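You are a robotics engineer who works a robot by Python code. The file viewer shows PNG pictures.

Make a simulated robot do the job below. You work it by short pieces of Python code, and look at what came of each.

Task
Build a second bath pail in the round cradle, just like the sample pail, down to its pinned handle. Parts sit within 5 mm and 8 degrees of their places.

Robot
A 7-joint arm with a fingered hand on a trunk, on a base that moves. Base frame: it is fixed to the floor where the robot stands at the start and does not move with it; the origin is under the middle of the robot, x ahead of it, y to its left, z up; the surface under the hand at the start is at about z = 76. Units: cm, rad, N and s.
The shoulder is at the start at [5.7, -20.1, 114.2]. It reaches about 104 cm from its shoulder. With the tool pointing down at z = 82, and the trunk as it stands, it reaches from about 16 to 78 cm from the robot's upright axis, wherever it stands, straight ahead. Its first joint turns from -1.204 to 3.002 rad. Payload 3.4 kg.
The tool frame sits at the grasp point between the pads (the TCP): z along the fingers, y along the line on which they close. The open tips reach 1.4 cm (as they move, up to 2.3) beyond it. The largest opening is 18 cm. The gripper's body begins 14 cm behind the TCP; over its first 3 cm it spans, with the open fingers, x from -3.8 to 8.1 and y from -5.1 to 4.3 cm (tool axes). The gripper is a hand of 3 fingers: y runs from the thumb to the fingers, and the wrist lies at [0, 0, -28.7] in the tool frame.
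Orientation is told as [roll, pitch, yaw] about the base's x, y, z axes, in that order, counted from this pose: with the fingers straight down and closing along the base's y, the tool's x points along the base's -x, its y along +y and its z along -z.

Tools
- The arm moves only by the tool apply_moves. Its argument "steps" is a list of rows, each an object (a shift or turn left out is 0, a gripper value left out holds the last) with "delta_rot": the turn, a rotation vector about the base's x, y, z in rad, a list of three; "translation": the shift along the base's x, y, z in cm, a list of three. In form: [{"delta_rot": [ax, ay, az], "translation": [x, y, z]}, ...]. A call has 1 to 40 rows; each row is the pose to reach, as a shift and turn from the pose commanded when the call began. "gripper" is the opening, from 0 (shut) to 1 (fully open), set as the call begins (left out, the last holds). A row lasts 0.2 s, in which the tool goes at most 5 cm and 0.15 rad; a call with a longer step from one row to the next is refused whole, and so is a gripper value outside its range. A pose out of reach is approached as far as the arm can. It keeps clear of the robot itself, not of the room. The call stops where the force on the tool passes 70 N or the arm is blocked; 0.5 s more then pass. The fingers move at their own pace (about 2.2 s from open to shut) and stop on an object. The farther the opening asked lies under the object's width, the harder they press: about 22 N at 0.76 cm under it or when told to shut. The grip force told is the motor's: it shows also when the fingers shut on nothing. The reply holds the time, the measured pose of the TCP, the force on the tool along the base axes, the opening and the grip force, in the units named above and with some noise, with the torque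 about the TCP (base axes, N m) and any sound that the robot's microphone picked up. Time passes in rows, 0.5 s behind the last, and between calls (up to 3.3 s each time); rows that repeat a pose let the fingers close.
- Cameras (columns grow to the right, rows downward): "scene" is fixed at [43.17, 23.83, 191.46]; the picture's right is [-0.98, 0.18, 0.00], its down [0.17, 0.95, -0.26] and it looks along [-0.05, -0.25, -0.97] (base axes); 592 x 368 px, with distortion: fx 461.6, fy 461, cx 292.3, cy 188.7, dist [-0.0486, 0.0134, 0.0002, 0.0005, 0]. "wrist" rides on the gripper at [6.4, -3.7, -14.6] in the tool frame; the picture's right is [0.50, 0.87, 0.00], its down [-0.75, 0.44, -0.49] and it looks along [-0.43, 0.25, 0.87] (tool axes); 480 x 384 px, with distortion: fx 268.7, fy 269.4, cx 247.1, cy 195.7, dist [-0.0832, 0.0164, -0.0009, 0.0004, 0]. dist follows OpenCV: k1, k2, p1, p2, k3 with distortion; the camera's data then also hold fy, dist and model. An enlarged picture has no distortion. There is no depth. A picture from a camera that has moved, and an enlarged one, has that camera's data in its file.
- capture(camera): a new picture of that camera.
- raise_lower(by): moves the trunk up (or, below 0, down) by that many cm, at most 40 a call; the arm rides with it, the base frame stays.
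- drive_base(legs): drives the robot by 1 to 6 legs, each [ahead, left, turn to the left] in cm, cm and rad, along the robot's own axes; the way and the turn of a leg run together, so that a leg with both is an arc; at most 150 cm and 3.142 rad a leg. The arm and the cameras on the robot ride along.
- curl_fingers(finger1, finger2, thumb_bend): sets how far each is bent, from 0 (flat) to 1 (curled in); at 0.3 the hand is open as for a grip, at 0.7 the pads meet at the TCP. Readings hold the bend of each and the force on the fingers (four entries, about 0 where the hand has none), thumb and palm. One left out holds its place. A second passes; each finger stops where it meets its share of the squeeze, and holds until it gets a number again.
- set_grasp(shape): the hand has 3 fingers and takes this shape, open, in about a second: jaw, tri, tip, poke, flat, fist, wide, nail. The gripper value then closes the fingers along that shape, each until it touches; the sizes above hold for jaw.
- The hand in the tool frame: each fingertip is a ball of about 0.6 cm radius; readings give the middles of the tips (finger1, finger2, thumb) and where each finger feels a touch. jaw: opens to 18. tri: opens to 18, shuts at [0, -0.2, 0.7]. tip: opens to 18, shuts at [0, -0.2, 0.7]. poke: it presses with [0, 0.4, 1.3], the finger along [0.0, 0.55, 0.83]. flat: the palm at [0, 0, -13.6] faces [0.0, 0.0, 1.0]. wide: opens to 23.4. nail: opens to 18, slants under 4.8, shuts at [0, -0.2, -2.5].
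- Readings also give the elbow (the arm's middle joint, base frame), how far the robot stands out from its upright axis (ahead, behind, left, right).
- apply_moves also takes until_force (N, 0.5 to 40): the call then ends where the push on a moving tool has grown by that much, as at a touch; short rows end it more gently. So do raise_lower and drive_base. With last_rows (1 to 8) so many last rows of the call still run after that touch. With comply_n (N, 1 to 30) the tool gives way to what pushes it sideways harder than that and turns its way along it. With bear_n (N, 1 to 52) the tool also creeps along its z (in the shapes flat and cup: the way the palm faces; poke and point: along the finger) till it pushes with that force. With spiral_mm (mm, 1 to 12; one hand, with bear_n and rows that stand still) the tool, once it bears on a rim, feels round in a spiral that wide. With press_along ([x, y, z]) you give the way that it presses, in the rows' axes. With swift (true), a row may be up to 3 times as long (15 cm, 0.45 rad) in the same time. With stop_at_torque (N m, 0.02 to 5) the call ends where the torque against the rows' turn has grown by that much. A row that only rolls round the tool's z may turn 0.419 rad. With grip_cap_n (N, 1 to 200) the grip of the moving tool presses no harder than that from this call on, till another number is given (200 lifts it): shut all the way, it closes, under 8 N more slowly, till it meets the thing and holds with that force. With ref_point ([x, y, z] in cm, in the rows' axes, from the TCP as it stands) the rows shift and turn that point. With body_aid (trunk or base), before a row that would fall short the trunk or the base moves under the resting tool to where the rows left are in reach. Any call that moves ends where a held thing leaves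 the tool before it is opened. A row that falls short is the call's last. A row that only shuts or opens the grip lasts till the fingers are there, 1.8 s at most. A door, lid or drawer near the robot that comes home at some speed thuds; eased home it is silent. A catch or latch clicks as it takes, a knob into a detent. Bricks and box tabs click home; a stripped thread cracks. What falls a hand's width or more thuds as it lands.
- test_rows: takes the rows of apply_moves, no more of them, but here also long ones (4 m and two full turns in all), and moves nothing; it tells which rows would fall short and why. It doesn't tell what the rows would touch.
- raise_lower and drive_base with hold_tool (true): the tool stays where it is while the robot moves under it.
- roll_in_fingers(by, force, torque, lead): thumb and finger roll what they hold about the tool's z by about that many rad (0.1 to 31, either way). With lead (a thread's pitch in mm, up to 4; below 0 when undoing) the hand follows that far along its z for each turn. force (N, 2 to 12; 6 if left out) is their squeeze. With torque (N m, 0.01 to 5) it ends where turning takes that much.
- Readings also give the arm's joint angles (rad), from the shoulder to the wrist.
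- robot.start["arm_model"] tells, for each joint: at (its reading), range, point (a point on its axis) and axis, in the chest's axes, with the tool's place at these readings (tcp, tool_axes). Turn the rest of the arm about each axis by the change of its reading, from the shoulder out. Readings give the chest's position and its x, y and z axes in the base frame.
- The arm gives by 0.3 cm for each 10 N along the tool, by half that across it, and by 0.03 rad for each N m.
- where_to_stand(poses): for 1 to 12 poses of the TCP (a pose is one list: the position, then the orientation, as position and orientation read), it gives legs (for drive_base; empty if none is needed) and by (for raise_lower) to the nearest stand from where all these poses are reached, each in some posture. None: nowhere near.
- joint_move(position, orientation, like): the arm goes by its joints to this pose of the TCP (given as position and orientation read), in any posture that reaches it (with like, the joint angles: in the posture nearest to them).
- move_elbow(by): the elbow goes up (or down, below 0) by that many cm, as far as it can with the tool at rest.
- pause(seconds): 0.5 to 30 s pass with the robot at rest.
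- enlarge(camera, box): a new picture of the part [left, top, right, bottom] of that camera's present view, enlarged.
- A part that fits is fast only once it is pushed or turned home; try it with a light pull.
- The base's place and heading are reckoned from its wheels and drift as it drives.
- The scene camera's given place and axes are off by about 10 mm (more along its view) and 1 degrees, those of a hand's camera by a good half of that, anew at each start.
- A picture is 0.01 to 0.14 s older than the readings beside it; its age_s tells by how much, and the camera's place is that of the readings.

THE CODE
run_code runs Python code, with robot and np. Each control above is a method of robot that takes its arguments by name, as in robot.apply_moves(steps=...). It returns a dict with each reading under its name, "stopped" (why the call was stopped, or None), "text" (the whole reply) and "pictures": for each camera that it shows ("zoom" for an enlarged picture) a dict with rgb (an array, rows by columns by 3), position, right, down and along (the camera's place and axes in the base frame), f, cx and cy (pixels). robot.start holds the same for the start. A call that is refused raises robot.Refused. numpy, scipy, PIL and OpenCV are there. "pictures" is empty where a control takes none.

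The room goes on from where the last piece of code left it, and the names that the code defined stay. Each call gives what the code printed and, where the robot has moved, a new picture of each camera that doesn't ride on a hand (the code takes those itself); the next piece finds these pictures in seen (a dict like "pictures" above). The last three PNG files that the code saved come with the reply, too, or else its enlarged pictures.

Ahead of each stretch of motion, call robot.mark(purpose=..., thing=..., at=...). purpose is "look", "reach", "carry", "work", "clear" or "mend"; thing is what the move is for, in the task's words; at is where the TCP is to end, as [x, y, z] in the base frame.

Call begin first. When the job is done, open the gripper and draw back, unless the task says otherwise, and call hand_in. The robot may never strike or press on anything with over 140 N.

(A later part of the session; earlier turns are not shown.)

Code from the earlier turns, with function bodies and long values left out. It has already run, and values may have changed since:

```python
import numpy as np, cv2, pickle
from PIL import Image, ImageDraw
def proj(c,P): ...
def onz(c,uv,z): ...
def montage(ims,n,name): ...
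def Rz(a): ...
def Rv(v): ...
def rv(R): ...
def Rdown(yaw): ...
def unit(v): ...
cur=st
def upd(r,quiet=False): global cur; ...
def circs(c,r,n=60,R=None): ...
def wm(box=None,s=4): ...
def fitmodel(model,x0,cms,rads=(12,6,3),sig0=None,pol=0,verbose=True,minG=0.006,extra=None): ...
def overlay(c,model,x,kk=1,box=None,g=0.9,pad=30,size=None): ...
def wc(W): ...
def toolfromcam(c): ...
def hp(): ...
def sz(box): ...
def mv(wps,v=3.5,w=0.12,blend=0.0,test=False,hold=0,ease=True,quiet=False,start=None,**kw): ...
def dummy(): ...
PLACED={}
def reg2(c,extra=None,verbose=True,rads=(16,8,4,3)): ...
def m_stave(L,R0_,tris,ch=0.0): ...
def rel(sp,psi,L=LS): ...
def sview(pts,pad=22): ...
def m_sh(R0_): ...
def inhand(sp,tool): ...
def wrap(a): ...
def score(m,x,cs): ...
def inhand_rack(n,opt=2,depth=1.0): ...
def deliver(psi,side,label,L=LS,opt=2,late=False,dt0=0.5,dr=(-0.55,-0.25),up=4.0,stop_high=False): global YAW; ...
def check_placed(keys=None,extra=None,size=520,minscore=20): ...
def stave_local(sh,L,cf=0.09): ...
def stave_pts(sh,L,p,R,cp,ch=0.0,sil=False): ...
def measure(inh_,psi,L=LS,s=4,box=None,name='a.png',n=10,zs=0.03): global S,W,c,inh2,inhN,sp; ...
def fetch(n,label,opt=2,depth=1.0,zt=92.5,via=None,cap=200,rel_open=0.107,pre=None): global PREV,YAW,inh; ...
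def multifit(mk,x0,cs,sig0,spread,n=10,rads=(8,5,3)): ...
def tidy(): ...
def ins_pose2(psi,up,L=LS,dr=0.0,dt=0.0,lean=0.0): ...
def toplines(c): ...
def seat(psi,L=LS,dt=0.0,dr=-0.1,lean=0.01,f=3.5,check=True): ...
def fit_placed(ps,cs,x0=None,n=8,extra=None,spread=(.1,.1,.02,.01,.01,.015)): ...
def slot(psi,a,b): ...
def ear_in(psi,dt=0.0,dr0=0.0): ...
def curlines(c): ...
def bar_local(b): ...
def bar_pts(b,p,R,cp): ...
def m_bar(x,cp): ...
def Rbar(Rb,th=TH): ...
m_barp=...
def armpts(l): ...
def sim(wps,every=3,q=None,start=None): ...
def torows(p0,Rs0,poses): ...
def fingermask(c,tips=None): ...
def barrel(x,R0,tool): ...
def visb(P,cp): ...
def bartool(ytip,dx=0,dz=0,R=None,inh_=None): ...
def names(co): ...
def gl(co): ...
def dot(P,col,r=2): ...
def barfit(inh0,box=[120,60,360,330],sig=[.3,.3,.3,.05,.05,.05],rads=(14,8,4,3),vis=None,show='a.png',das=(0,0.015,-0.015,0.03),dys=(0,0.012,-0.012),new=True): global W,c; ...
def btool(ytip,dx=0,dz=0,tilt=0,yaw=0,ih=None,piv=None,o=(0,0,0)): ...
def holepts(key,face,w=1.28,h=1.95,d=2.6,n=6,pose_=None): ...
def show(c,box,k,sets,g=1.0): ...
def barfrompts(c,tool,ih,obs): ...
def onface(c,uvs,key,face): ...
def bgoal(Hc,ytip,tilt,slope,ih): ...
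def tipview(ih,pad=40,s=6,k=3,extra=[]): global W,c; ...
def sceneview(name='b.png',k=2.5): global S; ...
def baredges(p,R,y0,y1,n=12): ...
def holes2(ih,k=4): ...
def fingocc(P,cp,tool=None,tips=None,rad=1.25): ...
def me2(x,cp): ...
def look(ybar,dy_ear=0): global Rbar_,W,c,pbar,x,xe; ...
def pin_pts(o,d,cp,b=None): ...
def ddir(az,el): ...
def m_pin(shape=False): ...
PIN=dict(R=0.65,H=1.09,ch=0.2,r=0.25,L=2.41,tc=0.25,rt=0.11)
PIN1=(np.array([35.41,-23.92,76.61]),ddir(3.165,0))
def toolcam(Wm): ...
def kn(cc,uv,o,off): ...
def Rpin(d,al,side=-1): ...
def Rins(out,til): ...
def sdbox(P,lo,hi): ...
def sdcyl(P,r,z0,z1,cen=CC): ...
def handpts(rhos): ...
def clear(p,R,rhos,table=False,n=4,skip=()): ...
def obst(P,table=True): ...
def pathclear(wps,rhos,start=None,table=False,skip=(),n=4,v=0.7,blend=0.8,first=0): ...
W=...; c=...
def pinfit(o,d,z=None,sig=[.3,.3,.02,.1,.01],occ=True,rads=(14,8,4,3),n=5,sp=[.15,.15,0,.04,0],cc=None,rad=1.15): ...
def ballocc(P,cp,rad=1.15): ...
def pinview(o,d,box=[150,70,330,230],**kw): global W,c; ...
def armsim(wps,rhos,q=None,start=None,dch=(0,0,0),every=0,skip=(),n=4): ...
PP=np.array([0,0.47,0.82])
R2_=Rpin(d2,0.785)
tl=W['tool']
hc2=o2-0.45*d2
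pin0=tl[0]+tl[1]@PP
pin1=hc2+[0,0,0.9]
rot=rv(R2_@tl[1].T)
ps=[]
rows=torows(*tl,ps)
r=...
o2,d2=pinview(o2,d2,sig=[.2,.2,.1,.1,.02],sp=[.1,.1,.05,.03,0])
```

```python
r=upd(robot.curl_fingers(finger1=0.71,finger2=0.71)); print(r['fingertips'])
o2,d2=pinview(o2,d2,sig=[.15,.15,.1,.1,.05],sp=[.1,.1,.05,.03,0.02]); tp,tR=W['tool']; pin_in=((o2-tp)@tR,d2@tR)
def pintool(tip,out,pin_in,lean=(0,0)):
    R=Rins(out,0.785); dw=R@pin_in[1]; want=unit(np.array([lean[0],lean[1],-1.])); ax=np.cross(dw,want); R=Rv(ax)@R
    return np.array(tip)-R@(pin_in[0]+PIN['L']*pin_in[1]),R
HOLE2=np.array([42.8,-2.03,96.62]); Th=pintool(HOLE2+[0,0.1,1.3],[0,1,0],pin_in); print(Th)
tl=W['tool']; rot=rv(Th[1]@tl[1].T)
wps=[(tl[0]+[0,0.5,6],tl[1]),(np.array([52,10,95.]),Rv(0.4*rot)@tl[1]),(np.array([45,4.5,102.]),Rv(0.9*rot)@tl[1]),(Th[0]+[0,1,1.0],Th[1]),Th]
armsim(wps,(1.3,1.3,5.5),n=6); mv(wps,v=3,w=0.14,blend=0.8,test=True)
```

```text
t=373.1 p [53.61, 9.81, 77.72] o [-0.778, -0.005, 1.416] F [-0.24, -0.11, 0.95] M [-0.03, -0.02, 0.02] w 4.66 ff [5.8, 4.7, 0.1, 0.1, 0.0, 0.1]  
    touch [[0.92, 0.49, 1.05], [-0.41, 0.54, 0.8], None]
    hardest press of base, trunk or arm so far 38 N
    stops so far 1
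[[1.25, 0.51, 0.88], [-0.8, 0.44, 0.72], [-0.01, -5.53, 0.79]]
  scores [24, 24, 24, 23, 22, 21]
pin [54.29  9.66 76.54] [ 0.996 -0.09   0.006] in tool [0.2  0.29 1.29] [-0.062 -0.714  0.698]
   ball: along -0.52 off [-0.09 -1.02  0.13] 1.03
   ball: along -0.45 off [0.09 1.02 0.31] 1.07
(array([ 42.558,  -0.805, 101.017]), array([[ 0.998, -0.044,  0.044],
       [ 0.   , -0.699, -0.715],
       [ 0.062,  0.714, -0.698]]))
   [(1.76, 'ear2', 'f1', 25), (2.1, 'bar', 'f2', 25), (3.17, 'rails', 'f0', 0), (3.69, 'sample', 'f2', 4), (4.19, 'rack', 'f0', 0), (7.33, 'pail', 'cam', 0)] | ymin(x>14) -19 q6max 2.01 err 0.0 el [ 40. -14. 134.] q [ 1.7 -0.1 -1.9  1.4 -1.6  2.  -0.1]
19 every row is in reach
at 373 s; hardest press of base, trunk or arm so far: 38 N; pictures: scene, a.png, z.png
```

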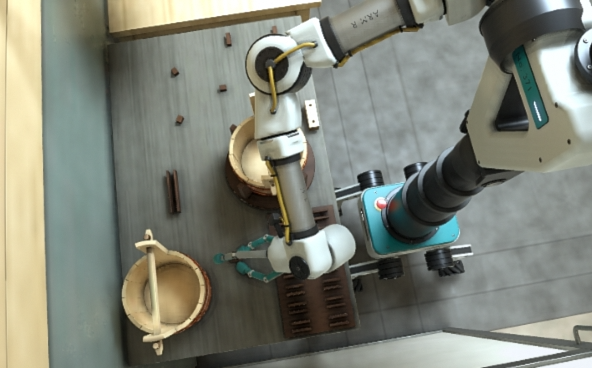

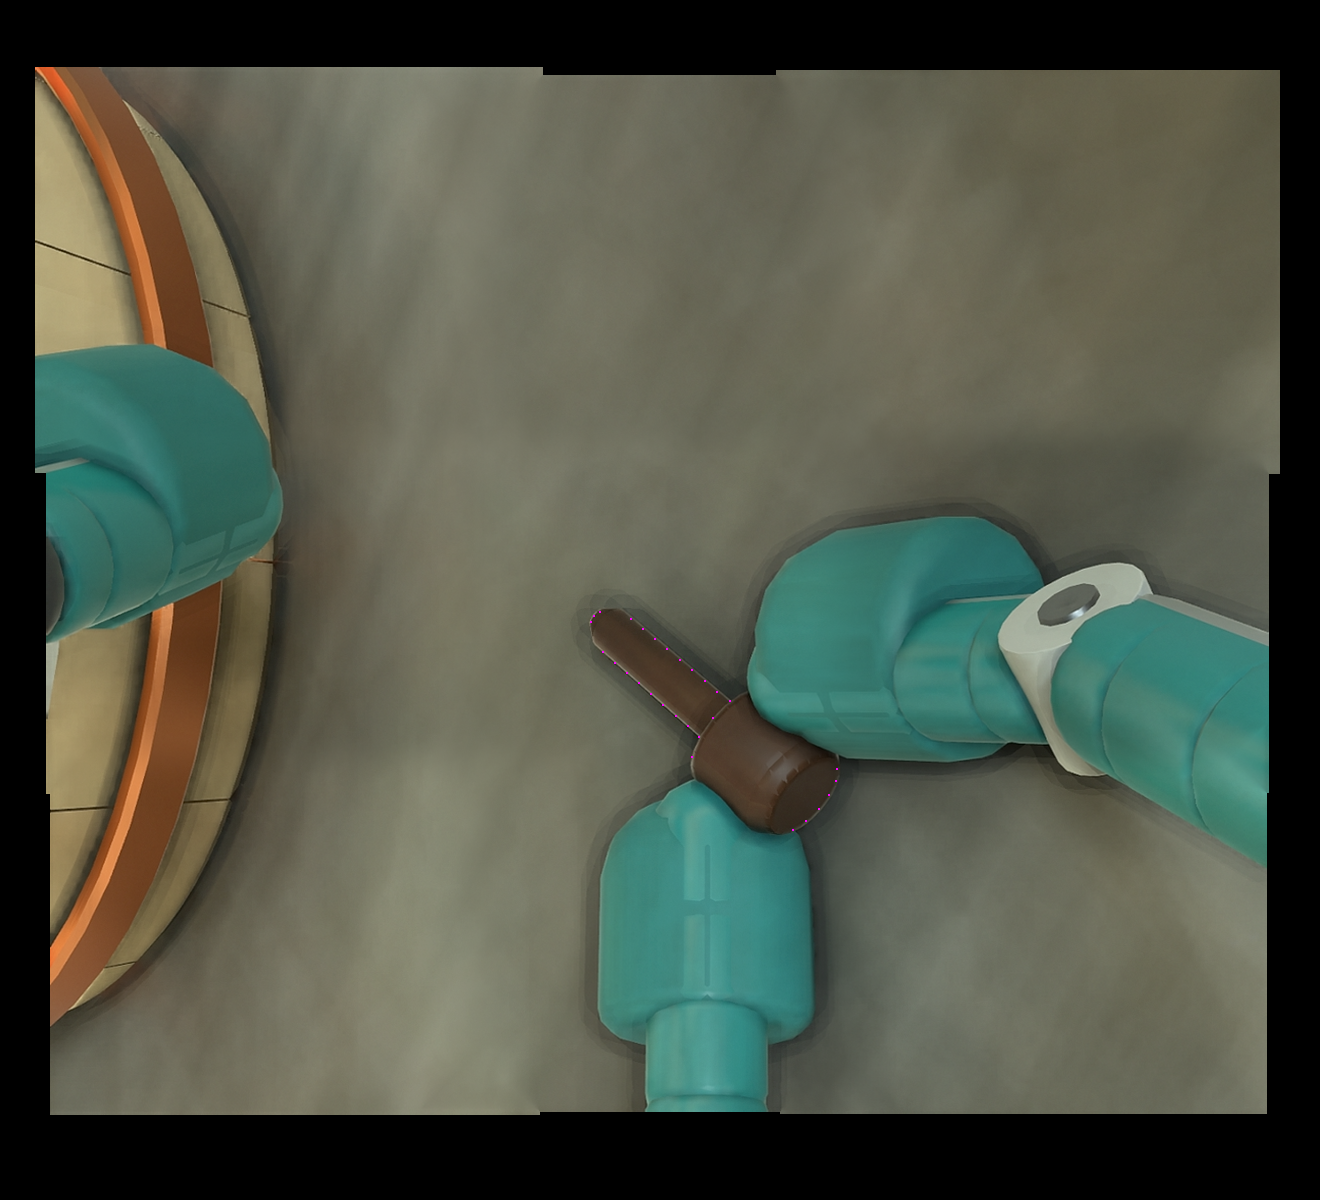

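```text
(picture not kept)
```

```python
robot.mark(purpose='carry',thing='first pin, into the handle bar',at=[float(v) for v in Th[0]-[0,0,2.8]])
r=upd(robot.raise_lower(by=6))
wps=wps[1:]
if min(r['finger forces'][:2])>1 and mv(wps,v=3,w=0.14,blend=0.8,test=True):
    r=mv(wps,v=3,w=0.14,blend=0.8,hold=2); print(r['fingertips'],r['elbow'],r['joint angles'])
    tp,tR=hp(); o2,d2=pinview(tp+tR@pin_in[0],tR@pin_in[1],box=[130,60,330,230],sig=[.1,.1,.1,.1,.1],sp=[.05,.05,.05,.03,.03]); print(W['tool'][0]-wps[-1][0])
```

```text
t=374.4 p [53.72, 9.73, 83.64] o [-0.776, -0.003, 1.416] F [-0.3, -0.4, 0.0] M [-0.04, 0.01, 0.02] w 4.71 ff [4.5, 4.3, 0.1, 0.0, 0.0, 0.0]  
    touch [[0.96, 0.45, 0.98], [-0.3, 0.51, 0.89], None]
    hardest press of base, trunk or arm so far 38 N
    stops so far 1
17 every row is in reach
t=378.2 p [42.65, -0.91, 101.01] o [0.793, 0.067, -3.139] F [0.0, -0.17, -0.14] M [0.0, -0.04, -0.01] w 4.72 ff [4.4, 4.4, 0.1, 0.1, 0.0, 0.0]  
    touch [[1.04, 0.52, 0.93], [-0.22, 0.55, 0.82], None]
    hardest press of base, trunk or arm so far 38 N
    stops so far 1
[[1.45, 0.55, 0.97], [-0.81, 0.64, 0.63], [-0.01, -5.53, 0.79]] [39.75, -11.62, 137.86] [1.587, -0.143, -2.066, 1.323, -1.581, 1.876, -0.099]
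  scores [21, 21, 21, 21, 21, 21]
pin [ 42.79  -1.81 100.42] [-0. -0. -1.] in tool [0.33 0.33 1.19] [-0.065 -0.709  0.702]
   ball: along -0.38 off [ 1.1   0.01 -0.  ] 1.1
   ball: along -0.54 off [-1.18  0.19  0.  ] 1.19
[-0.134  0.074 -0.017]
at 378 s; hardest press of base, trunk or arm so far: 38 N; pictures: scene, a.png, z.png
```

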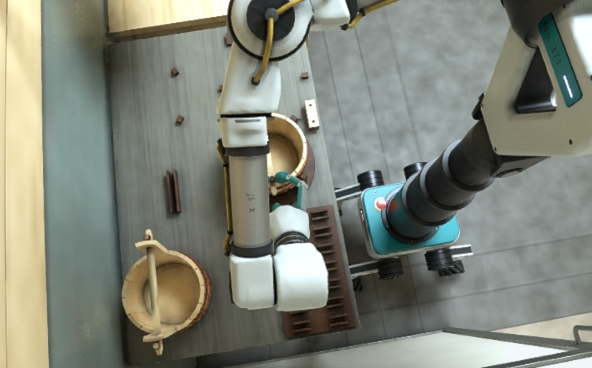

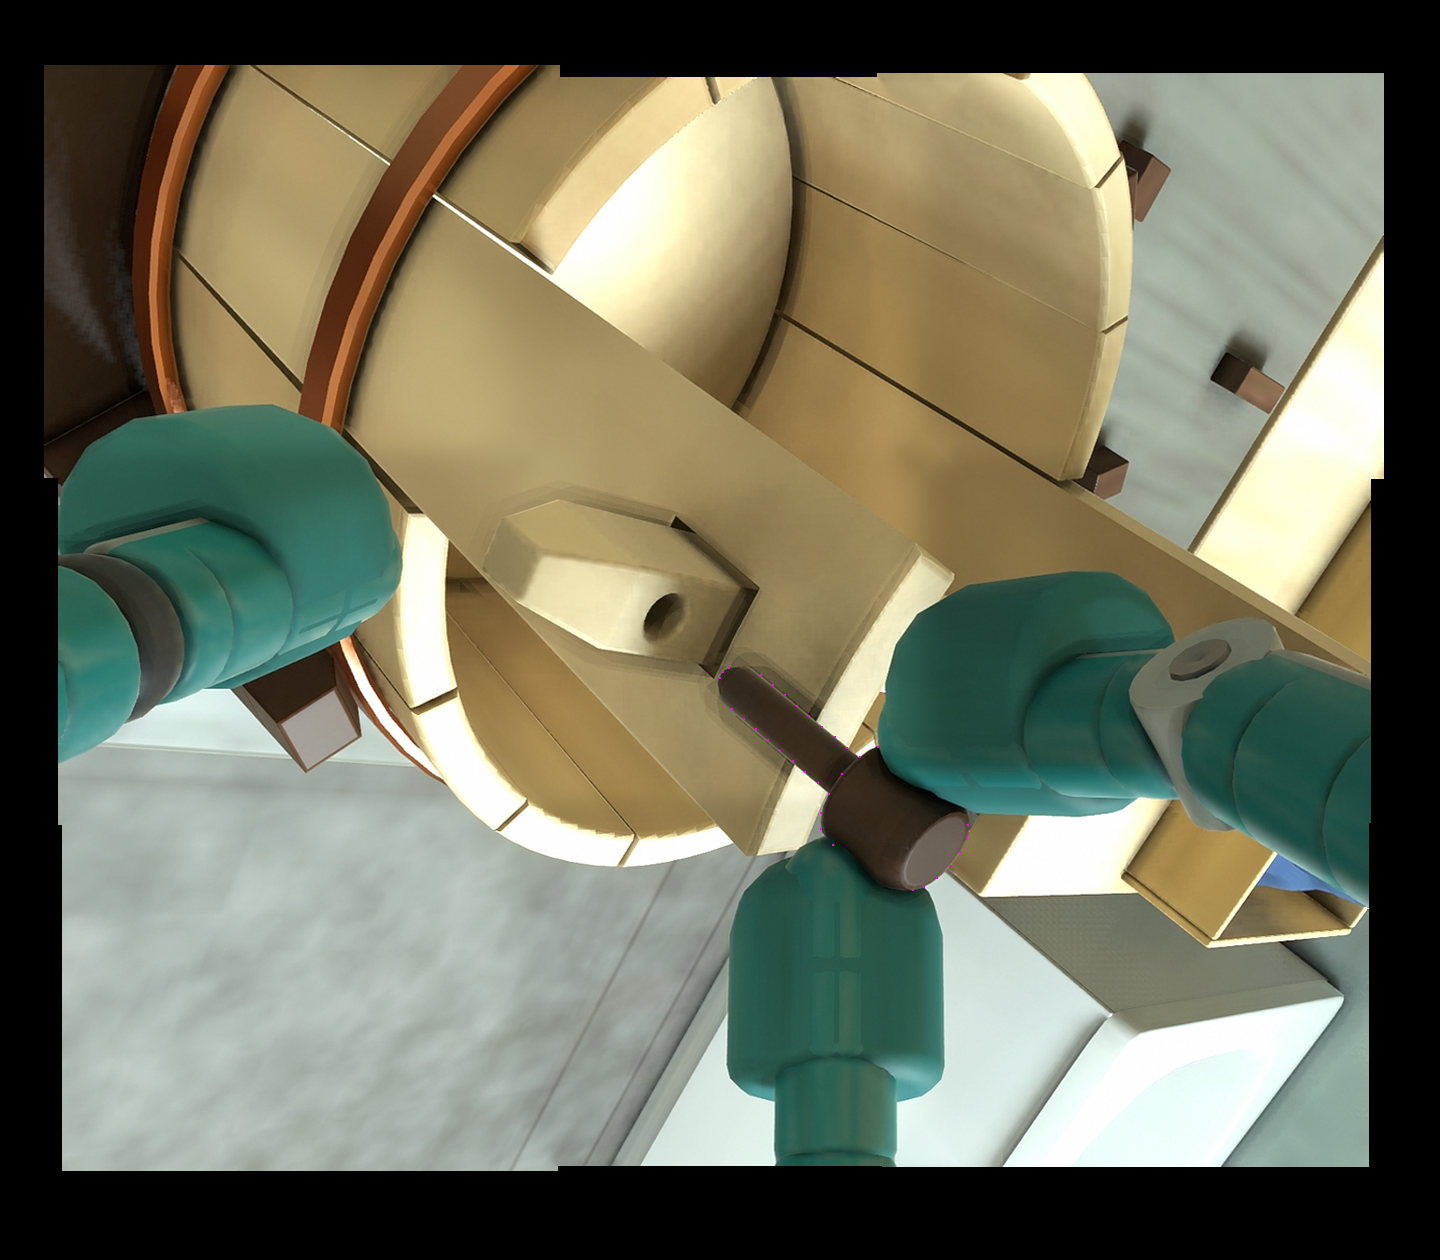

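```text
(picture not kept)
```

```python
Wa=W; ca=c; pa=(o2,d2)
cr=reg2(dict(c)); print('dpos',cr['dpos'])
def barend(y0,sgn,x0):
    m=m_barp(Rz(-0.008),lambda P,cp:(sgn*(P[:,1]-y0)>0)&~ballocc(P,cp))
    xx=multifit(lambda:m,x0,[c],[.25,.25,.12,.003,.03,.006],np.array([.1,.1,.05,0,.01,0]),n=5,rads=(10,6,3)); R=Rv(xx[3:])@Rz(-0.008)
    return xx,m,xx[:3]+R@[0,sgn*10.67,0.8],R
xb,mb,hole,Rh_=barend(-2.9,1,np.r_[42.72,-12.7,95.85,0,0,0]); print(xb,'hole',hole)
for zz in (96.5,96.6,96.7): print(zz,onz(c,(666,616),zz).round(2))
print('tip',o2+PIN['L']*d2)
p_,R_,L=PLACED[90.0]; me=m_stave(L,R_,np.zeros((0,3,3)))
def me3(x,cp):
    P,T,V=me(x,cp)[:3]; return P,T,V&(P[:,2]>89.5)&~ballocc(P,cp)
xe=fitmodel(me3,np.r_[p_,0,0,0],[c],(14,8,4,3),sig0=[.2,.2,.15,.01,.01,.03]); print('ear',xe[:3]-p_)
S=reg2(sview([[36,-8,87],[46,4,87],[43,0,101],[33,-5,87]],8)); 
montage([overlay(c,mb,xb,size=700,pad=60),show(S,[130,0,480,S['rgb'].shape[0]],2.2,[(np.array([o2-1.09*d2,hole]),'red')],0.9)],2,'a.png'); dummy()
```

```text
reg n 28 med 0.7 shift [0.018 0.029 0.018] [0. 0. 0.]
dpos [0.018 0.029 0.018]
  scores [17, 16, 16, 16, 16, 16]
[ 42.705 -12.471  95.945   0.005   0.015  -0.005] hole [42.861 -1.806 96.793]
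96.5 [42.73 -2.15 96.5 ]
96.6 [42.77 -2.04 96.6 ]
96.7 [42.82 -1.92 96.7 ]
tip [42.79  -1.814 98.008]
  n 35 med 0.26;
ear [0.089 0.349 0.268]
reg n 48 med 1.04 shift [-0.007  0.033 -0.01 ] [-0.  0. -0.]
at 378 s; hardest press of base, trunk or arm so far: 38 N; pictures: a.png, z.png
```

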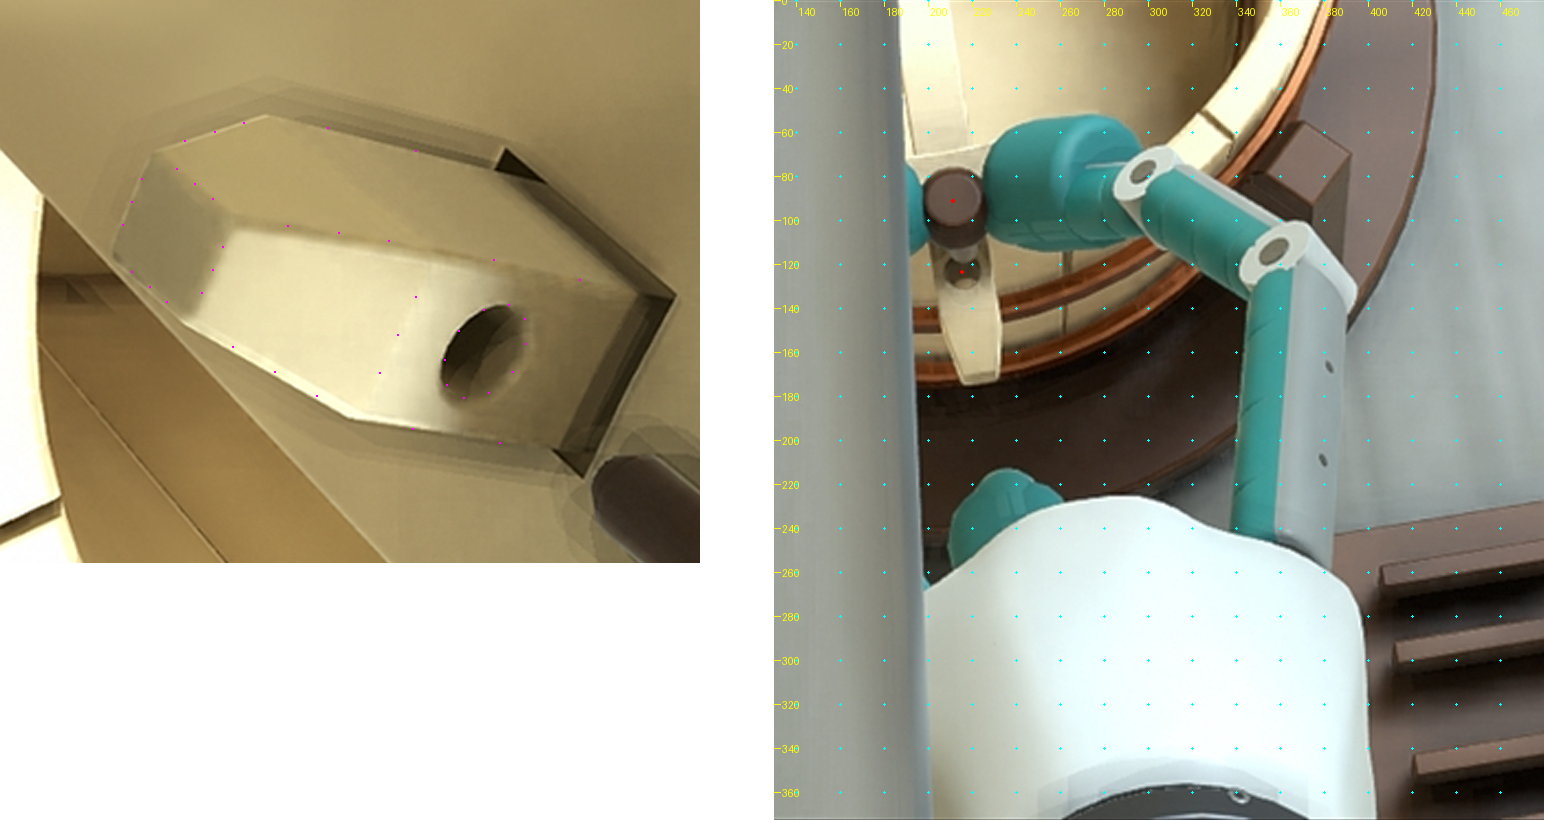

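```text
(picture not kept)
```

```python
u=proj(robot.start['pictures']['scene'],np.array([[42.8,-1.9,99]]))[0]
Sz=sz([u[0]-30,u[1]-20,u[0]+30,u[1]+20]); print(Sz['f']/95)
uu=proj(Sz,np.array([o2-1.09*d2,hole])); print(uu); m_=uu.mean(0).astype(int)
show(Sz,[m_[0]-70,m_[1]-70,m_[0]+70,m_[1]+70],6,[(circs(o2-1.09*d2,0.5,24)[0] if isinstance(circs(o2,0.5,24),tuple) else circs(o2-1.09*d2,0.5,24),'red'),(hole+0.31*np.array([[np.cos(a),np.sin(a),0] for a in np.linspace(0,6.28,16)]),'cyan'),(o2+np.array([[0.25*np.cos(a),0.25*np.sin(a),-2.16] for a in np.linspace(0,3.14,9)]),'lime')],0.8).save('a.png'); dummy()
```

```text
45.260444064415395
[[296.365 132.699]
 [303.686 191.493]]
at 378 s; hardest press of base, trunk or arm so far: 38 N; pictures: a.png, z.png
```

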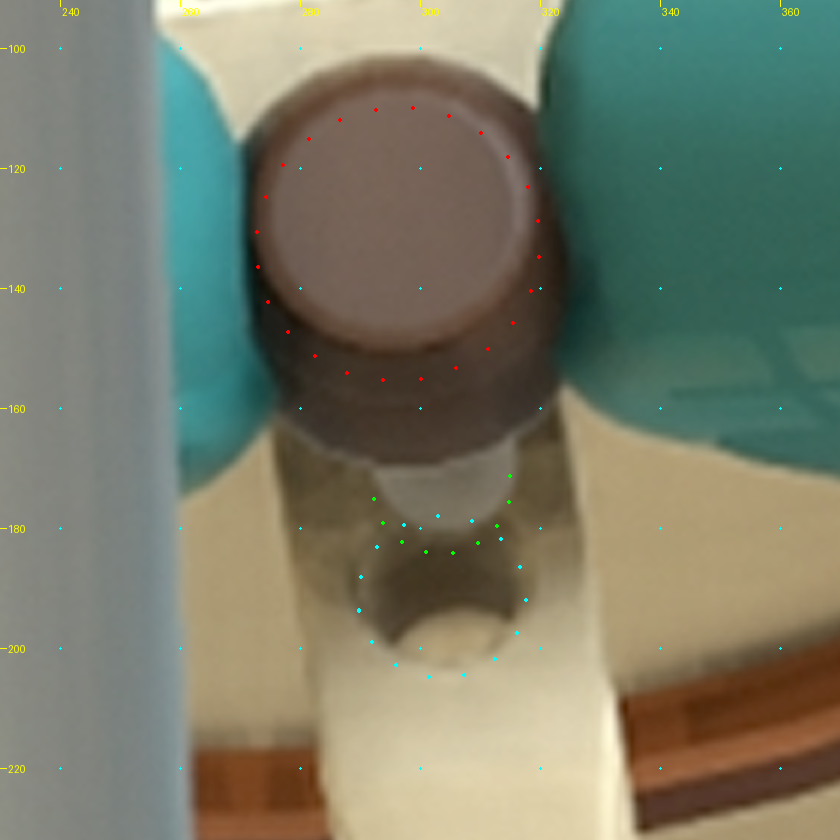

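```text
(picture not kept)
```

```python
r=upd(robot.apply_moves(steps=[{'translation':[0.07*k,0.05*k,-0.95*k]} for k in (0.4,0.8,1,1)]))
def pinscene(pin_o,hole,name='b.png',occ=None):
    global Sz
    u=proj(robot.start['pictures']['scene'],np.array([hole+[0,0,2]]))[0]; Sz=sz([u[0]-30,u[1]-20,u[0]+30,u[1]+20]); dn=np.array([0,0,-1.])
    uu=proj(Sz,np.array([pin_o-1.09*dn,hole])); print('scene pred',uu.round(1).tolist()); m_=uu.mean(0).astype(int); cc=lambda r_,n=16,a1=6.28:np.array([[r_*np.cos(a),r_*np.sin(a),0] for a in np.linspace(0,a1,n)])
    show(Sz,[m_[0]-70,m_[1]-70,m_[0]+70,m_[1]+70],5,[(pin_o-1.09*dn+cc(0.5),'red'),(hole+cc(0.31),'cyan')],0.8).save(name); dummy()
pin_in=((pa[0]-Wa['tool'][0])@Wa['tool'][1],pa[1]@Wa['tool'][1])
tp,tR=hp(); o2,d2=pinview(tp+tR@pin_in[0],tR@pin_in[1],box=[180,120,290,210],sig=[.1,.1,.1,.1,.1],sp=[.05,.05,.05,.03,.03]); print('tip',o2+PIN['L']*d2)
pinscene(o2,hole)
```

```text
t=379.2 p [42.72, -0.87, 100.02] o [0.794, 0.066, 3.142] F [-0.1, 0.3, -0.4] M [0.01, 0.01, 0.0] w 4.72 ff [4.5, 4.4, 0.0, 0.0, 0.1, 0.0]  
    touch [[1.03, 0.5, 0.86], [-0.28, 0.45, 0.85], None]
    hardest press of base, trunk or arm so far 38 N
    stops so far 1
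  scores [21, 21, 21, 21, 21, 20]
pin [42.98 -2.04 99.42] [-0.002  0.011 -1.   ] in tool [0.31 0.36 1.27] [-0.068 -0.719  0.692]
   ball: along -0.42 off [ 1.11  0.09 -0.  ] 1.11
   ball: along -0.57 off [-1.16  0.27  0.01] 1.2
tip [42.976 -2.013 97.009]
scene pred [[297.6, 127.5], [313.1, 182.1]]
at 379 s; hardest press of base, trunk or arm so far: 38 N; pictures: scene, a.png, b.png, z.png
```

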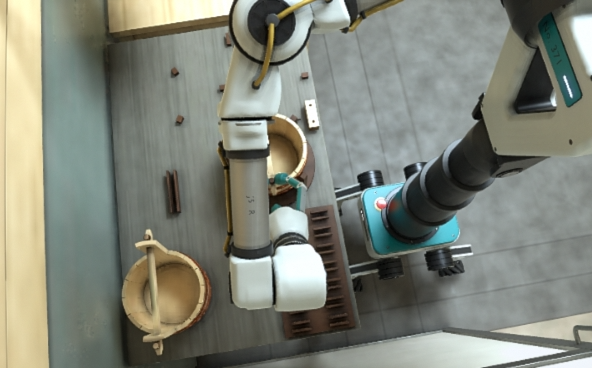

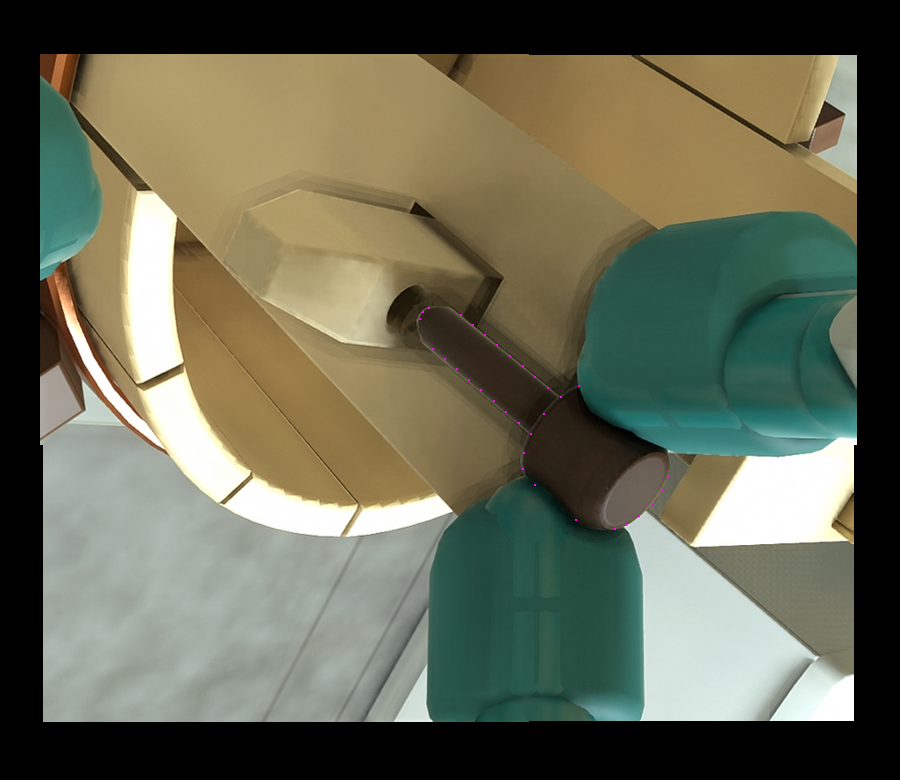

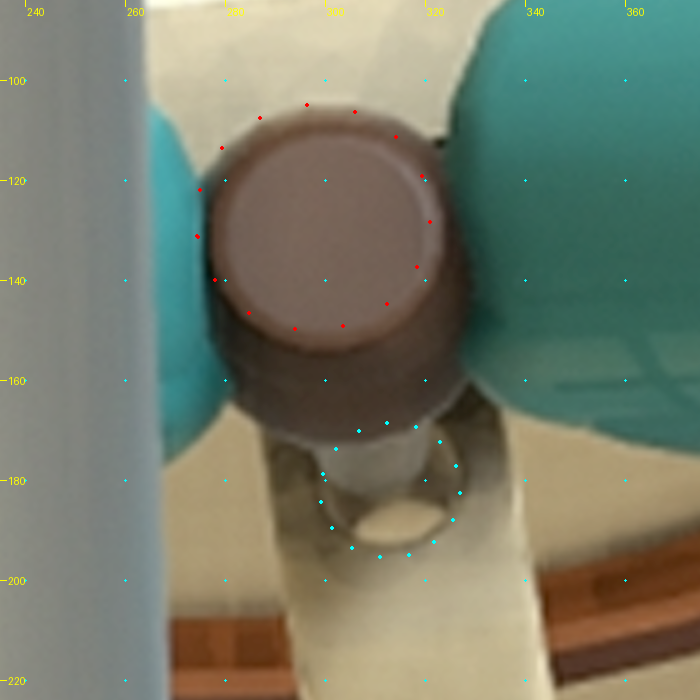

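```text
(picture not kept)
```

```python
robot.mark(purpose='work',thing='first pin, into the handle bar',at=[42.65,-0.8,98.6])
r=upd(robot.apply_moves(steps=[{'translation':[-0.06,0.05,-k]} for k in (0.08,0.3,0.55,0.85,1.15,1.4)],until_force=2.0))
tp,tR=hp(); o2,d2=pinview(tp+tR@pin_in[0],tR@pin_in[1],box=[180,120,290,210],sig=[.1,.1,.1,.1,.1],sp=[.05,.05,.05,.03,.03]); print('tip',o2+PIN['L']*d2)
pinscene(o2,hole)
```

```text
t=380.8 p [42.7, -0.87, 98.71] o [0.794, 0.066, 3.142] F [-0.5, 0.6, 0.0] M [-0.04, 0.01, 0.0] w 4.71 ff [4.4, 4.4, 0.1, 0.0, 0.0, 0.0]  
    touch [[0.99, 0.44, 0.86], [-0.29, 0.53, 0.79], None]
    hardest press of base, trunk or arm so far 38 N
    stops so far 1
  scores [17, 17, 17, 17, 17, 17]
pin [42.89 -1.95 98.11] [-0.011  0.021 -1.   ] in tool [0.31 0.35 1.25] [-0.077 -0.724  0.685]
   ball: along -0.42 off [ 1.12  0.07 -0.01] 1.12
   ball: along -0.55 off [-1.16  0.25  0.02] 1.19
tip [42.868 -1.902 95.7  ]
scene pred [[305.2, 147.0], [313.1, 182.1]]
at 381 s; hardest press of base, trunk or arm so far: 38 N; pictures: scene, a.png, b.png, z.png
```

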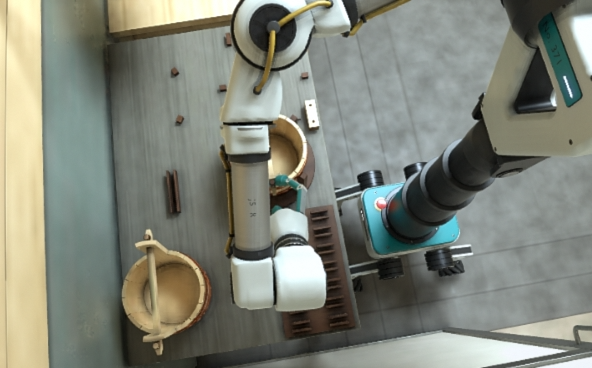

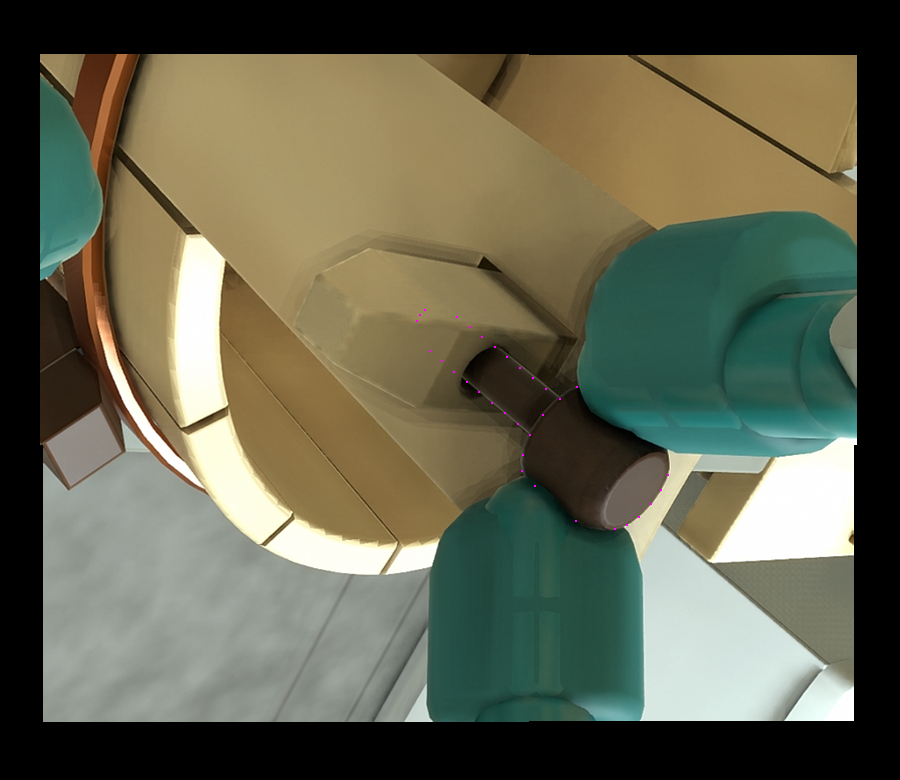

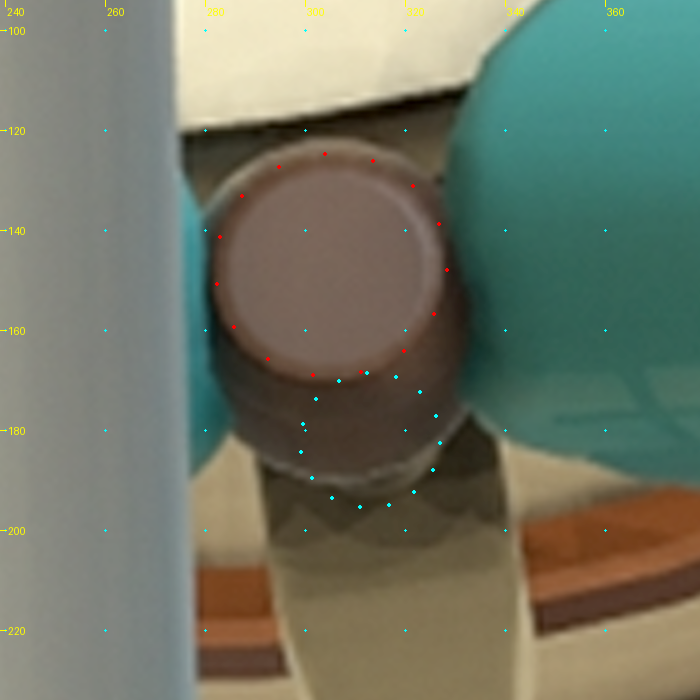

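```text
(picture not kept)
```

```python
robot.mark(purpose='clear',thing='first pin',at=[42.7,3,103])
r=upd(robot.curl_fingers(finger1=0.655,finger2=0.655)); print(r['fingertips'],[l for l in r['text'].split('\n') if 'sound' in l or 'hear' in l])
W=wm([150,90,310,220],6); W['tool']=toolfromcam(W); c=wc(W); Image.fromarray(W['rgb']).save('a.png'); pinscene(np.r_[o2[:2],96.7],hole)
```

```text
t=382.1 p [42.7, -0.87, 98.71] o [0.794, 0.066, 3.142] F [-0.08, -0.2, 0.12] M [-0.03, 0.01, 0.0] w 5.15 ff [0.0, 0.0, 0.1, 0.1, 0.0, 0.0]  
    hardest press of base, trunk or arm so far 38 N
    stops so far 1
[[1.57, 0.93, 0.69], [-1.52, 0.85, 0.69], [-0.01, -5.53, 0.79]] []
scene pred [[308.4, 164.2], [313.1, 182.1]]
at 382 s; hardest press of base, trunk or arm so far: 38 N; pictures: scene, a.png, b.png, z.png
```

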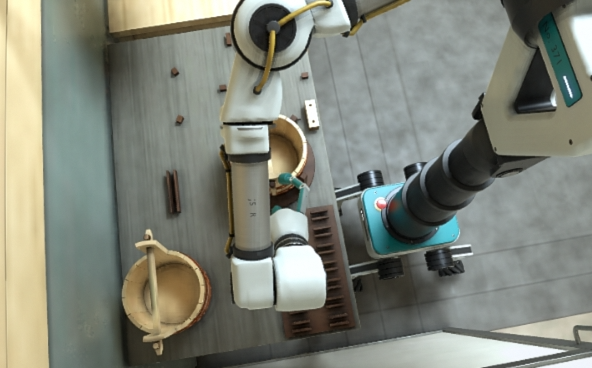

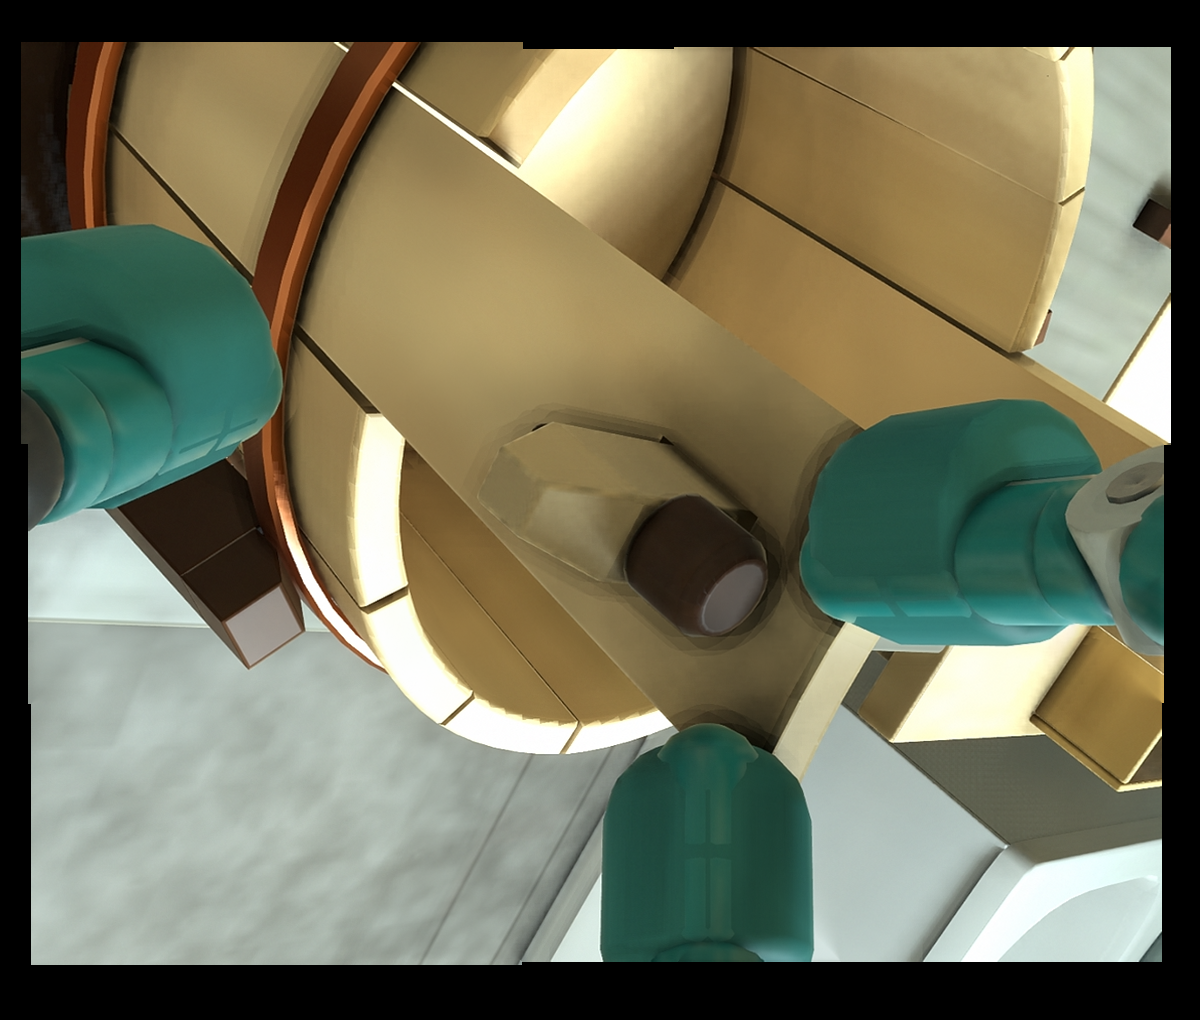

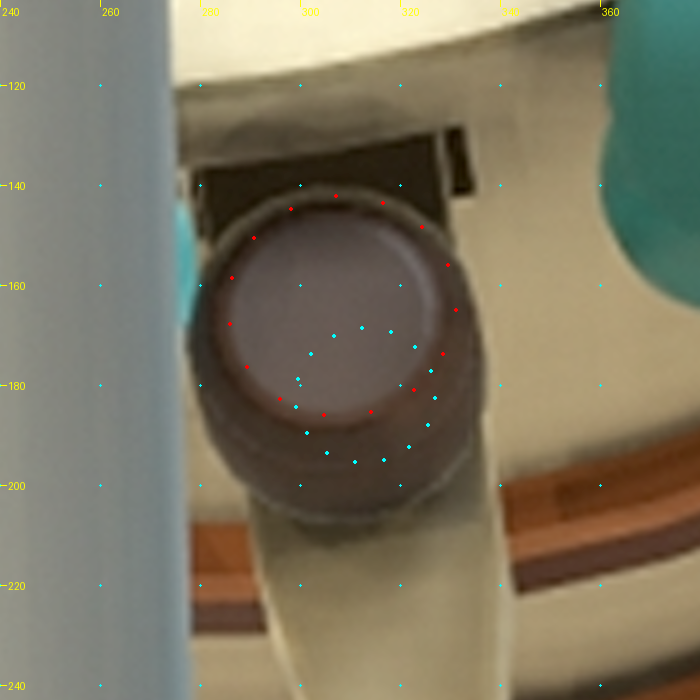

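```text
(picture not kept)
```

```python
o,d=PIN1
for al in (-0.25,-0.35,-0.45):
    for dy in (-0.1,0,0.1):
        R_=Rpin(Rz(dy)@d,al,1); p_=o-0.38*d+[0,-0.12,0.2]-R_@PP; print(al,dy,clear(p_,R_,(1.7,1.7,5.5),n=4),clear(p_,R_,(1.7,1.7,3.2),n=3))
Rg1=Rpin(d,-0.35,1); G1=(o-0.38*d+[0,-0.12,0.2]-Rg1@PP,Rg1)
tl=hp(); dS=ddir(np.radians(-90),0); hS=np.array([58,-39.,76.61]); RS=Rpin(dS,-0.35,1); RP=Rpin(dS,0.785); HOLE1=np.array([42.66,-23.37,96.68]); Ri1=Rins([0,-1,0],0.785); Pi1=HOLE1+[0,0,1.8]-Ri1@PP
print(cur['chest position'])
for dch in ((0,0,0),(0,10,0),(0,10,-10),(0,10,-18)):
    print(dch)
    q=armsim([(tl[0]+[0,3,4],tl[1]),(np.array([36,-6,106.]),Rdown(2.4)),(np.array([32,-25,100.]),Rg1),(G1[0]+[-1.5,-1,6],Rg1),G1],(1.7,1.7,5.5),dch=dch,skip=('base','ear2'))
    q=armsim([(G1[0]+[-0.5,-2,4],Rg1),(np.array([42,-38,84.]),Rz(0.6)@Rg1),(hS+[0,0,3]-RS@PP,RS),(hS+[0,0,0.2]-RS@PP,RS)],(1.3,1.3,5.5),q=q,start=G1,dch=dch,skip=('base',))
    q=armsim([(hS+[0,0,3.5]-RS@PP,RS),(hS+[0,0,5],Rdown(np.pi/2)),(hS+[0,0,2]-RP@PP,RP),(hS+[0,0,0.3]-RP@PP,RP)],(1.7,1.7,5.5),q=q,start=(hS+[0,0,0.2]-RS@PP,RS),dch=dch)
    q=armsim([(hS+[0,0,8]-RP@PP,RP),(np.array([51,-34,97.]),Rdown(0)),(Pi1+[0,-2,4],Ri1),(Pi1,Ri1)],(1.3,1.3,5.5),q=q,start=(hS+[0,0,0.3]-RP@PP,RP),dch=dch)
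```

```text
-0.25 -0.1 [(-0.07, 'base', 'f1'), (0.1, 'post2', 'f1'), (0.9, 'block', 'f0'), (0.95, 'ear1', 'f2')] [(-0.07, 'base', 'f1'), (0.1, 'post2', 'f1'), (0.9, 'block', 'f0')]
-0.25 0 [(0.13, 'base', 'f1'), (0.5, 'post2', 'f1'), (0.54, 'ear1', 'f2'), (1.1, 'block', 'f1')] [(0.06, 'base', 'f2'), (0.5, 'post2', 'f1'), (0.85, 'ear1', 'f2')]
-0.25 0.1 [(0.18, 'ear1', 'f2'), (0.34, 'base', 'f1'), (0.61, 'hoop', 'f2'), (0.74, 'block', 'f1')] [(-0.03, 'base', 'f2'), (0.6, 'ear1', 'f2'), (0.74, 'block', 'f1')]
-0.35 -0.1 [(-0.07, 'base', 'f1'), (0.22, 'post2', 'f1'), (0.48, 'block', 'f0'), (1.15, 'ear1', 'f2')] [(-0.07, 'base', 'f1'), (0.22, 'post2', 'f1'), (0.48, 'block', 'f0')]
-0.35 0 [(0.15, 'base', 'f1'), (0.62, 'post2', 'f1'), (0.7, 'block', 'f1'), (0.82, 'ear1', 'f2')] [(0.15, 'base', 'f1'), (0.62, 'post2', 'f1'), (0.7, 'block', 'f1')]
-0.35 0.1 [(0.34, 'block', 'f1'), (0.37, 'base', 'f1'), (0.55, 'ear1', 'f2'), (0.82, 'hoop', 'f2')] [(0.31, 'base', 'f2'), (0.34, 'block', 'f1'), (0.93, 'post2', 'f1')]
-0.45 -0.1 [(-0.09, 'base', 'f1'), (0.08, 'block', 'f0'), (0.32, 'post2', 'f1'), (1.54, 'ear1', 'f2')] [(-0.09, 'base', 'f1'), (0.08, 'block', 'f0'), (0.32, 'post2', 'f1')]
-0.45 0 [(0.17, 'base', 'f1'), (0.32, 'block', 'f1'), (0.71, 'post2', 'f1'), (1.31, 'ear1', 'f2')] [(0.17, 'base', 'f1'), (0.32, 'block', 'f1'), (0.71, 'post2', 'f1')]
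-0.45 0.1 [(-0.07, 'block', 'f1'), (0.4, 'base', 'f1'), (0.96, 'post2', 'f1'), (1.05, 'hoop', 'f2')] [(-0.07, 'block', 'f1'), (0.4, 'base', 'f1'), (0.96, 'post2', 'f1')]
[0.52, -0.23, 138.93]
(0, 0, 0)
   [(0.62, 'post2', 'f1', 34), (0.7, 'block', 'f1', 34), (0.82, 'ear1', 'f2', 34), (1.28, 'hoop', 'f2', 34)] | ymin(x>14) -56 q6max 1.89 err 0.0 el [ 22. -51. 128.] q [ 1.1  1.  -2.   2.  -2.7  0.9  1.5]
   [(1.33, 'ear1', 'f2', 0), (1.42, 'post2', 'f1', 0), (1.54, 'block', 'f1', 0), (1.77, 'small', 'f0', 20)] | ymin(x>14) -57 q6max 1.02 err 0.0 el [ 28. -44. 124.] q [ 1.1  0.8 -1.9  0.6 -0.7  1.  -2.1]
   [(0.52, 'small', 'f0', 35), (4.62, 'post3', 'palm', 35), (5.25, 'ear1', 'palm', 29), (5.28, 'pail', 'palm', 35)] | ymin(x>14) -54 q6max 1.17 err 0.0 el [ 38. -27. 126.] q [ 1.3  0.2 -2.5  0.7 -1.7  1.2  2.4]
   [(0.04, 'ear1', 'f0', 21), (1.39, 'bar', 'f1', 21), (2.1, 'small', 'f0', 0), (5.67, 'post3', 'palm', 0)] | ymin(x>14) -57 q6max 1.22 err 0.0 el [ 14. -57. 137.] q [ 1.6  1.3 -2.2  1.7 -0.6  0.9  1.3]
(0, 10, 0)
   [(0.62, 'post2', 'f1', 34), (0.7, 'block', 'f1', 34), (0.82, 'ear1', 'f2', 34), (1.28, 'hoop', 'f2', 34)] | ymin(x>14) -46 q6max 1.83 err 0.0 el [ 17. -45. 133.] q [ 1.3  1.2 -2.2  2.  -2.6  0.7  1.3]
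   [(1.33, 'ear1', 'f2', 0), (1.42, 'post2', 'f1', 0), (1.54, 'block', 'f1', 0), (1.77, 'small', 'f0', 20)] | ymin(x>14) -53 q6max 1.24 err 1.2 el [ 28. -32. 121.] q [ 1.   0.7 -2.6  0.2  0.   1.2 -2.4]
   [(0.52, 'small', 'f0', 35), (4.62, 'post3', 'palm', 35), (5.25, 'ear1', 'palm', 29), (5.28, 'pail', 'palm', 35)] | ymin(x>14) -53 q6max 1.26 err 0.6 el [ 36. -22. 126.] q [ 1.3  0.4 -2.5  0.7 -1.7  1.1  2.3]
   [(0.04, 'ear1', 'f0', 21), (1.39, 'bar', 'f1', 21), (2.1, 'small', 'f0', 0), (5.67, 'post3', 'palm', 0)] | ymin(x>14) -51 q6max 1.16 err 0.0 el [ 12. -47. 137.] q [ 1.6  1.4 -2.3  1.5 -0.5  1.1  1.1]
(0, 10, -10)
   [(0.62, 'post2', 'f1', 34), (0.7, 'block', 'f1', 34), (0.82, 'ear1', 'f2', 34), (1.28, 'hoop', 'f2', 34)] | ymin(x>14) -46 q6max 1.94 err 0.0 el [ 10. -48. 127.] q [ 1.5  1.4 -2.2  2.2 -2.4  0.8  1.1]
   [(1.33, 'ear1', 'f2', 0), (1.42, 'post2', 'f1', 0), (1.54, 'block', 'f1', 0), (1.77, 'small', 'f0', 20)] | ymin(x>14) -54 q6max 1.22 err 0.0 el [ 27. -38. 119.] q [ 1.3  0.9 -2.1  0.5 -0.7  1.2 -2.2]
   [(0.52, 'small', 'f0', 35), (4.62, 'post3', 'palm', 35), (5.25, 'ear1', 'palm', 29), (5.28, 'pail', 'palm', 35)] | ymin(x>14) -54 q6max 1.22 err 0.0 el [ 37. -26. 126.] q [ 1.6  0.5 -2.5  1.  -1.8  1.2  2.3]
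   [(0.04, 'ear1', 'f0', 21), (1.39, 'bar', 'f1', 21), (2.1, 'small', 'f0', 0), (5.67, 'post3', 'palm', 0)] | ymin(x>14) -51 q6max 1.34 err 0.0 el [  8. -48. 129.] q [ 1.9  1.5 -2.4  1.6 -0.7  1.2  1.3]
(0, 10, -18)
   [(0.62, 'post2', 'f1', 34), (0.7, 'block', 'f1', 34), (0.82, 'ear1', 'f2', 34), (1.28, 'hoop', 'f2', 34)] | ymin(x>14) -46 q6max 2.01 err 0.0 el [  4. -48. 120.] q [ 1.8  1.6 -2.2  2.3 -2.2  1.   0.8]
   [(1.33, 'ear1', 'f2', 0), (1.42, 'post2', 'f1', 0), (1.54, 'block', 'f1', 0), (1.77, 'small', 'f0', 20)] | ymin(x>14) -54 q6max 1.27 err 0.0 el [ 25. -40. 117.] q [ 1.5  1.  -2.1  0.7 -0.8  1.3 -2. ]
   [(0.52, 'small', 'f0', 35), (4.62, 'post3', 'palm', 35), (5.25, 'ear1', 'palm', 29), (5.28, 'pail', 'palm', 35)] | ymin(x>14) -54 q6max 1.28 err 0.0 el [ 36. -29. 124.] q [ 1.7  0.6 -2.5  1.2 -1.8  1.3  2.3]
   [(0.04, 'ear1', 'f0', 21), (1.39, 'bar', 'f1', 21), (2.1, 'small', 'f0', 0), (5.67, 'post3', 'palm', 0)] | ymin(x>14) -51 q6max 1.49 err 0.0 el [  7. -48. 122.] q [ 2.2  1.5 -2.4  1.6 -0.7  1.4  1.5]
at 382 s; hardest press of base, trunk or arm so far: 38 N; pictures: none, as the robot has not moved
```

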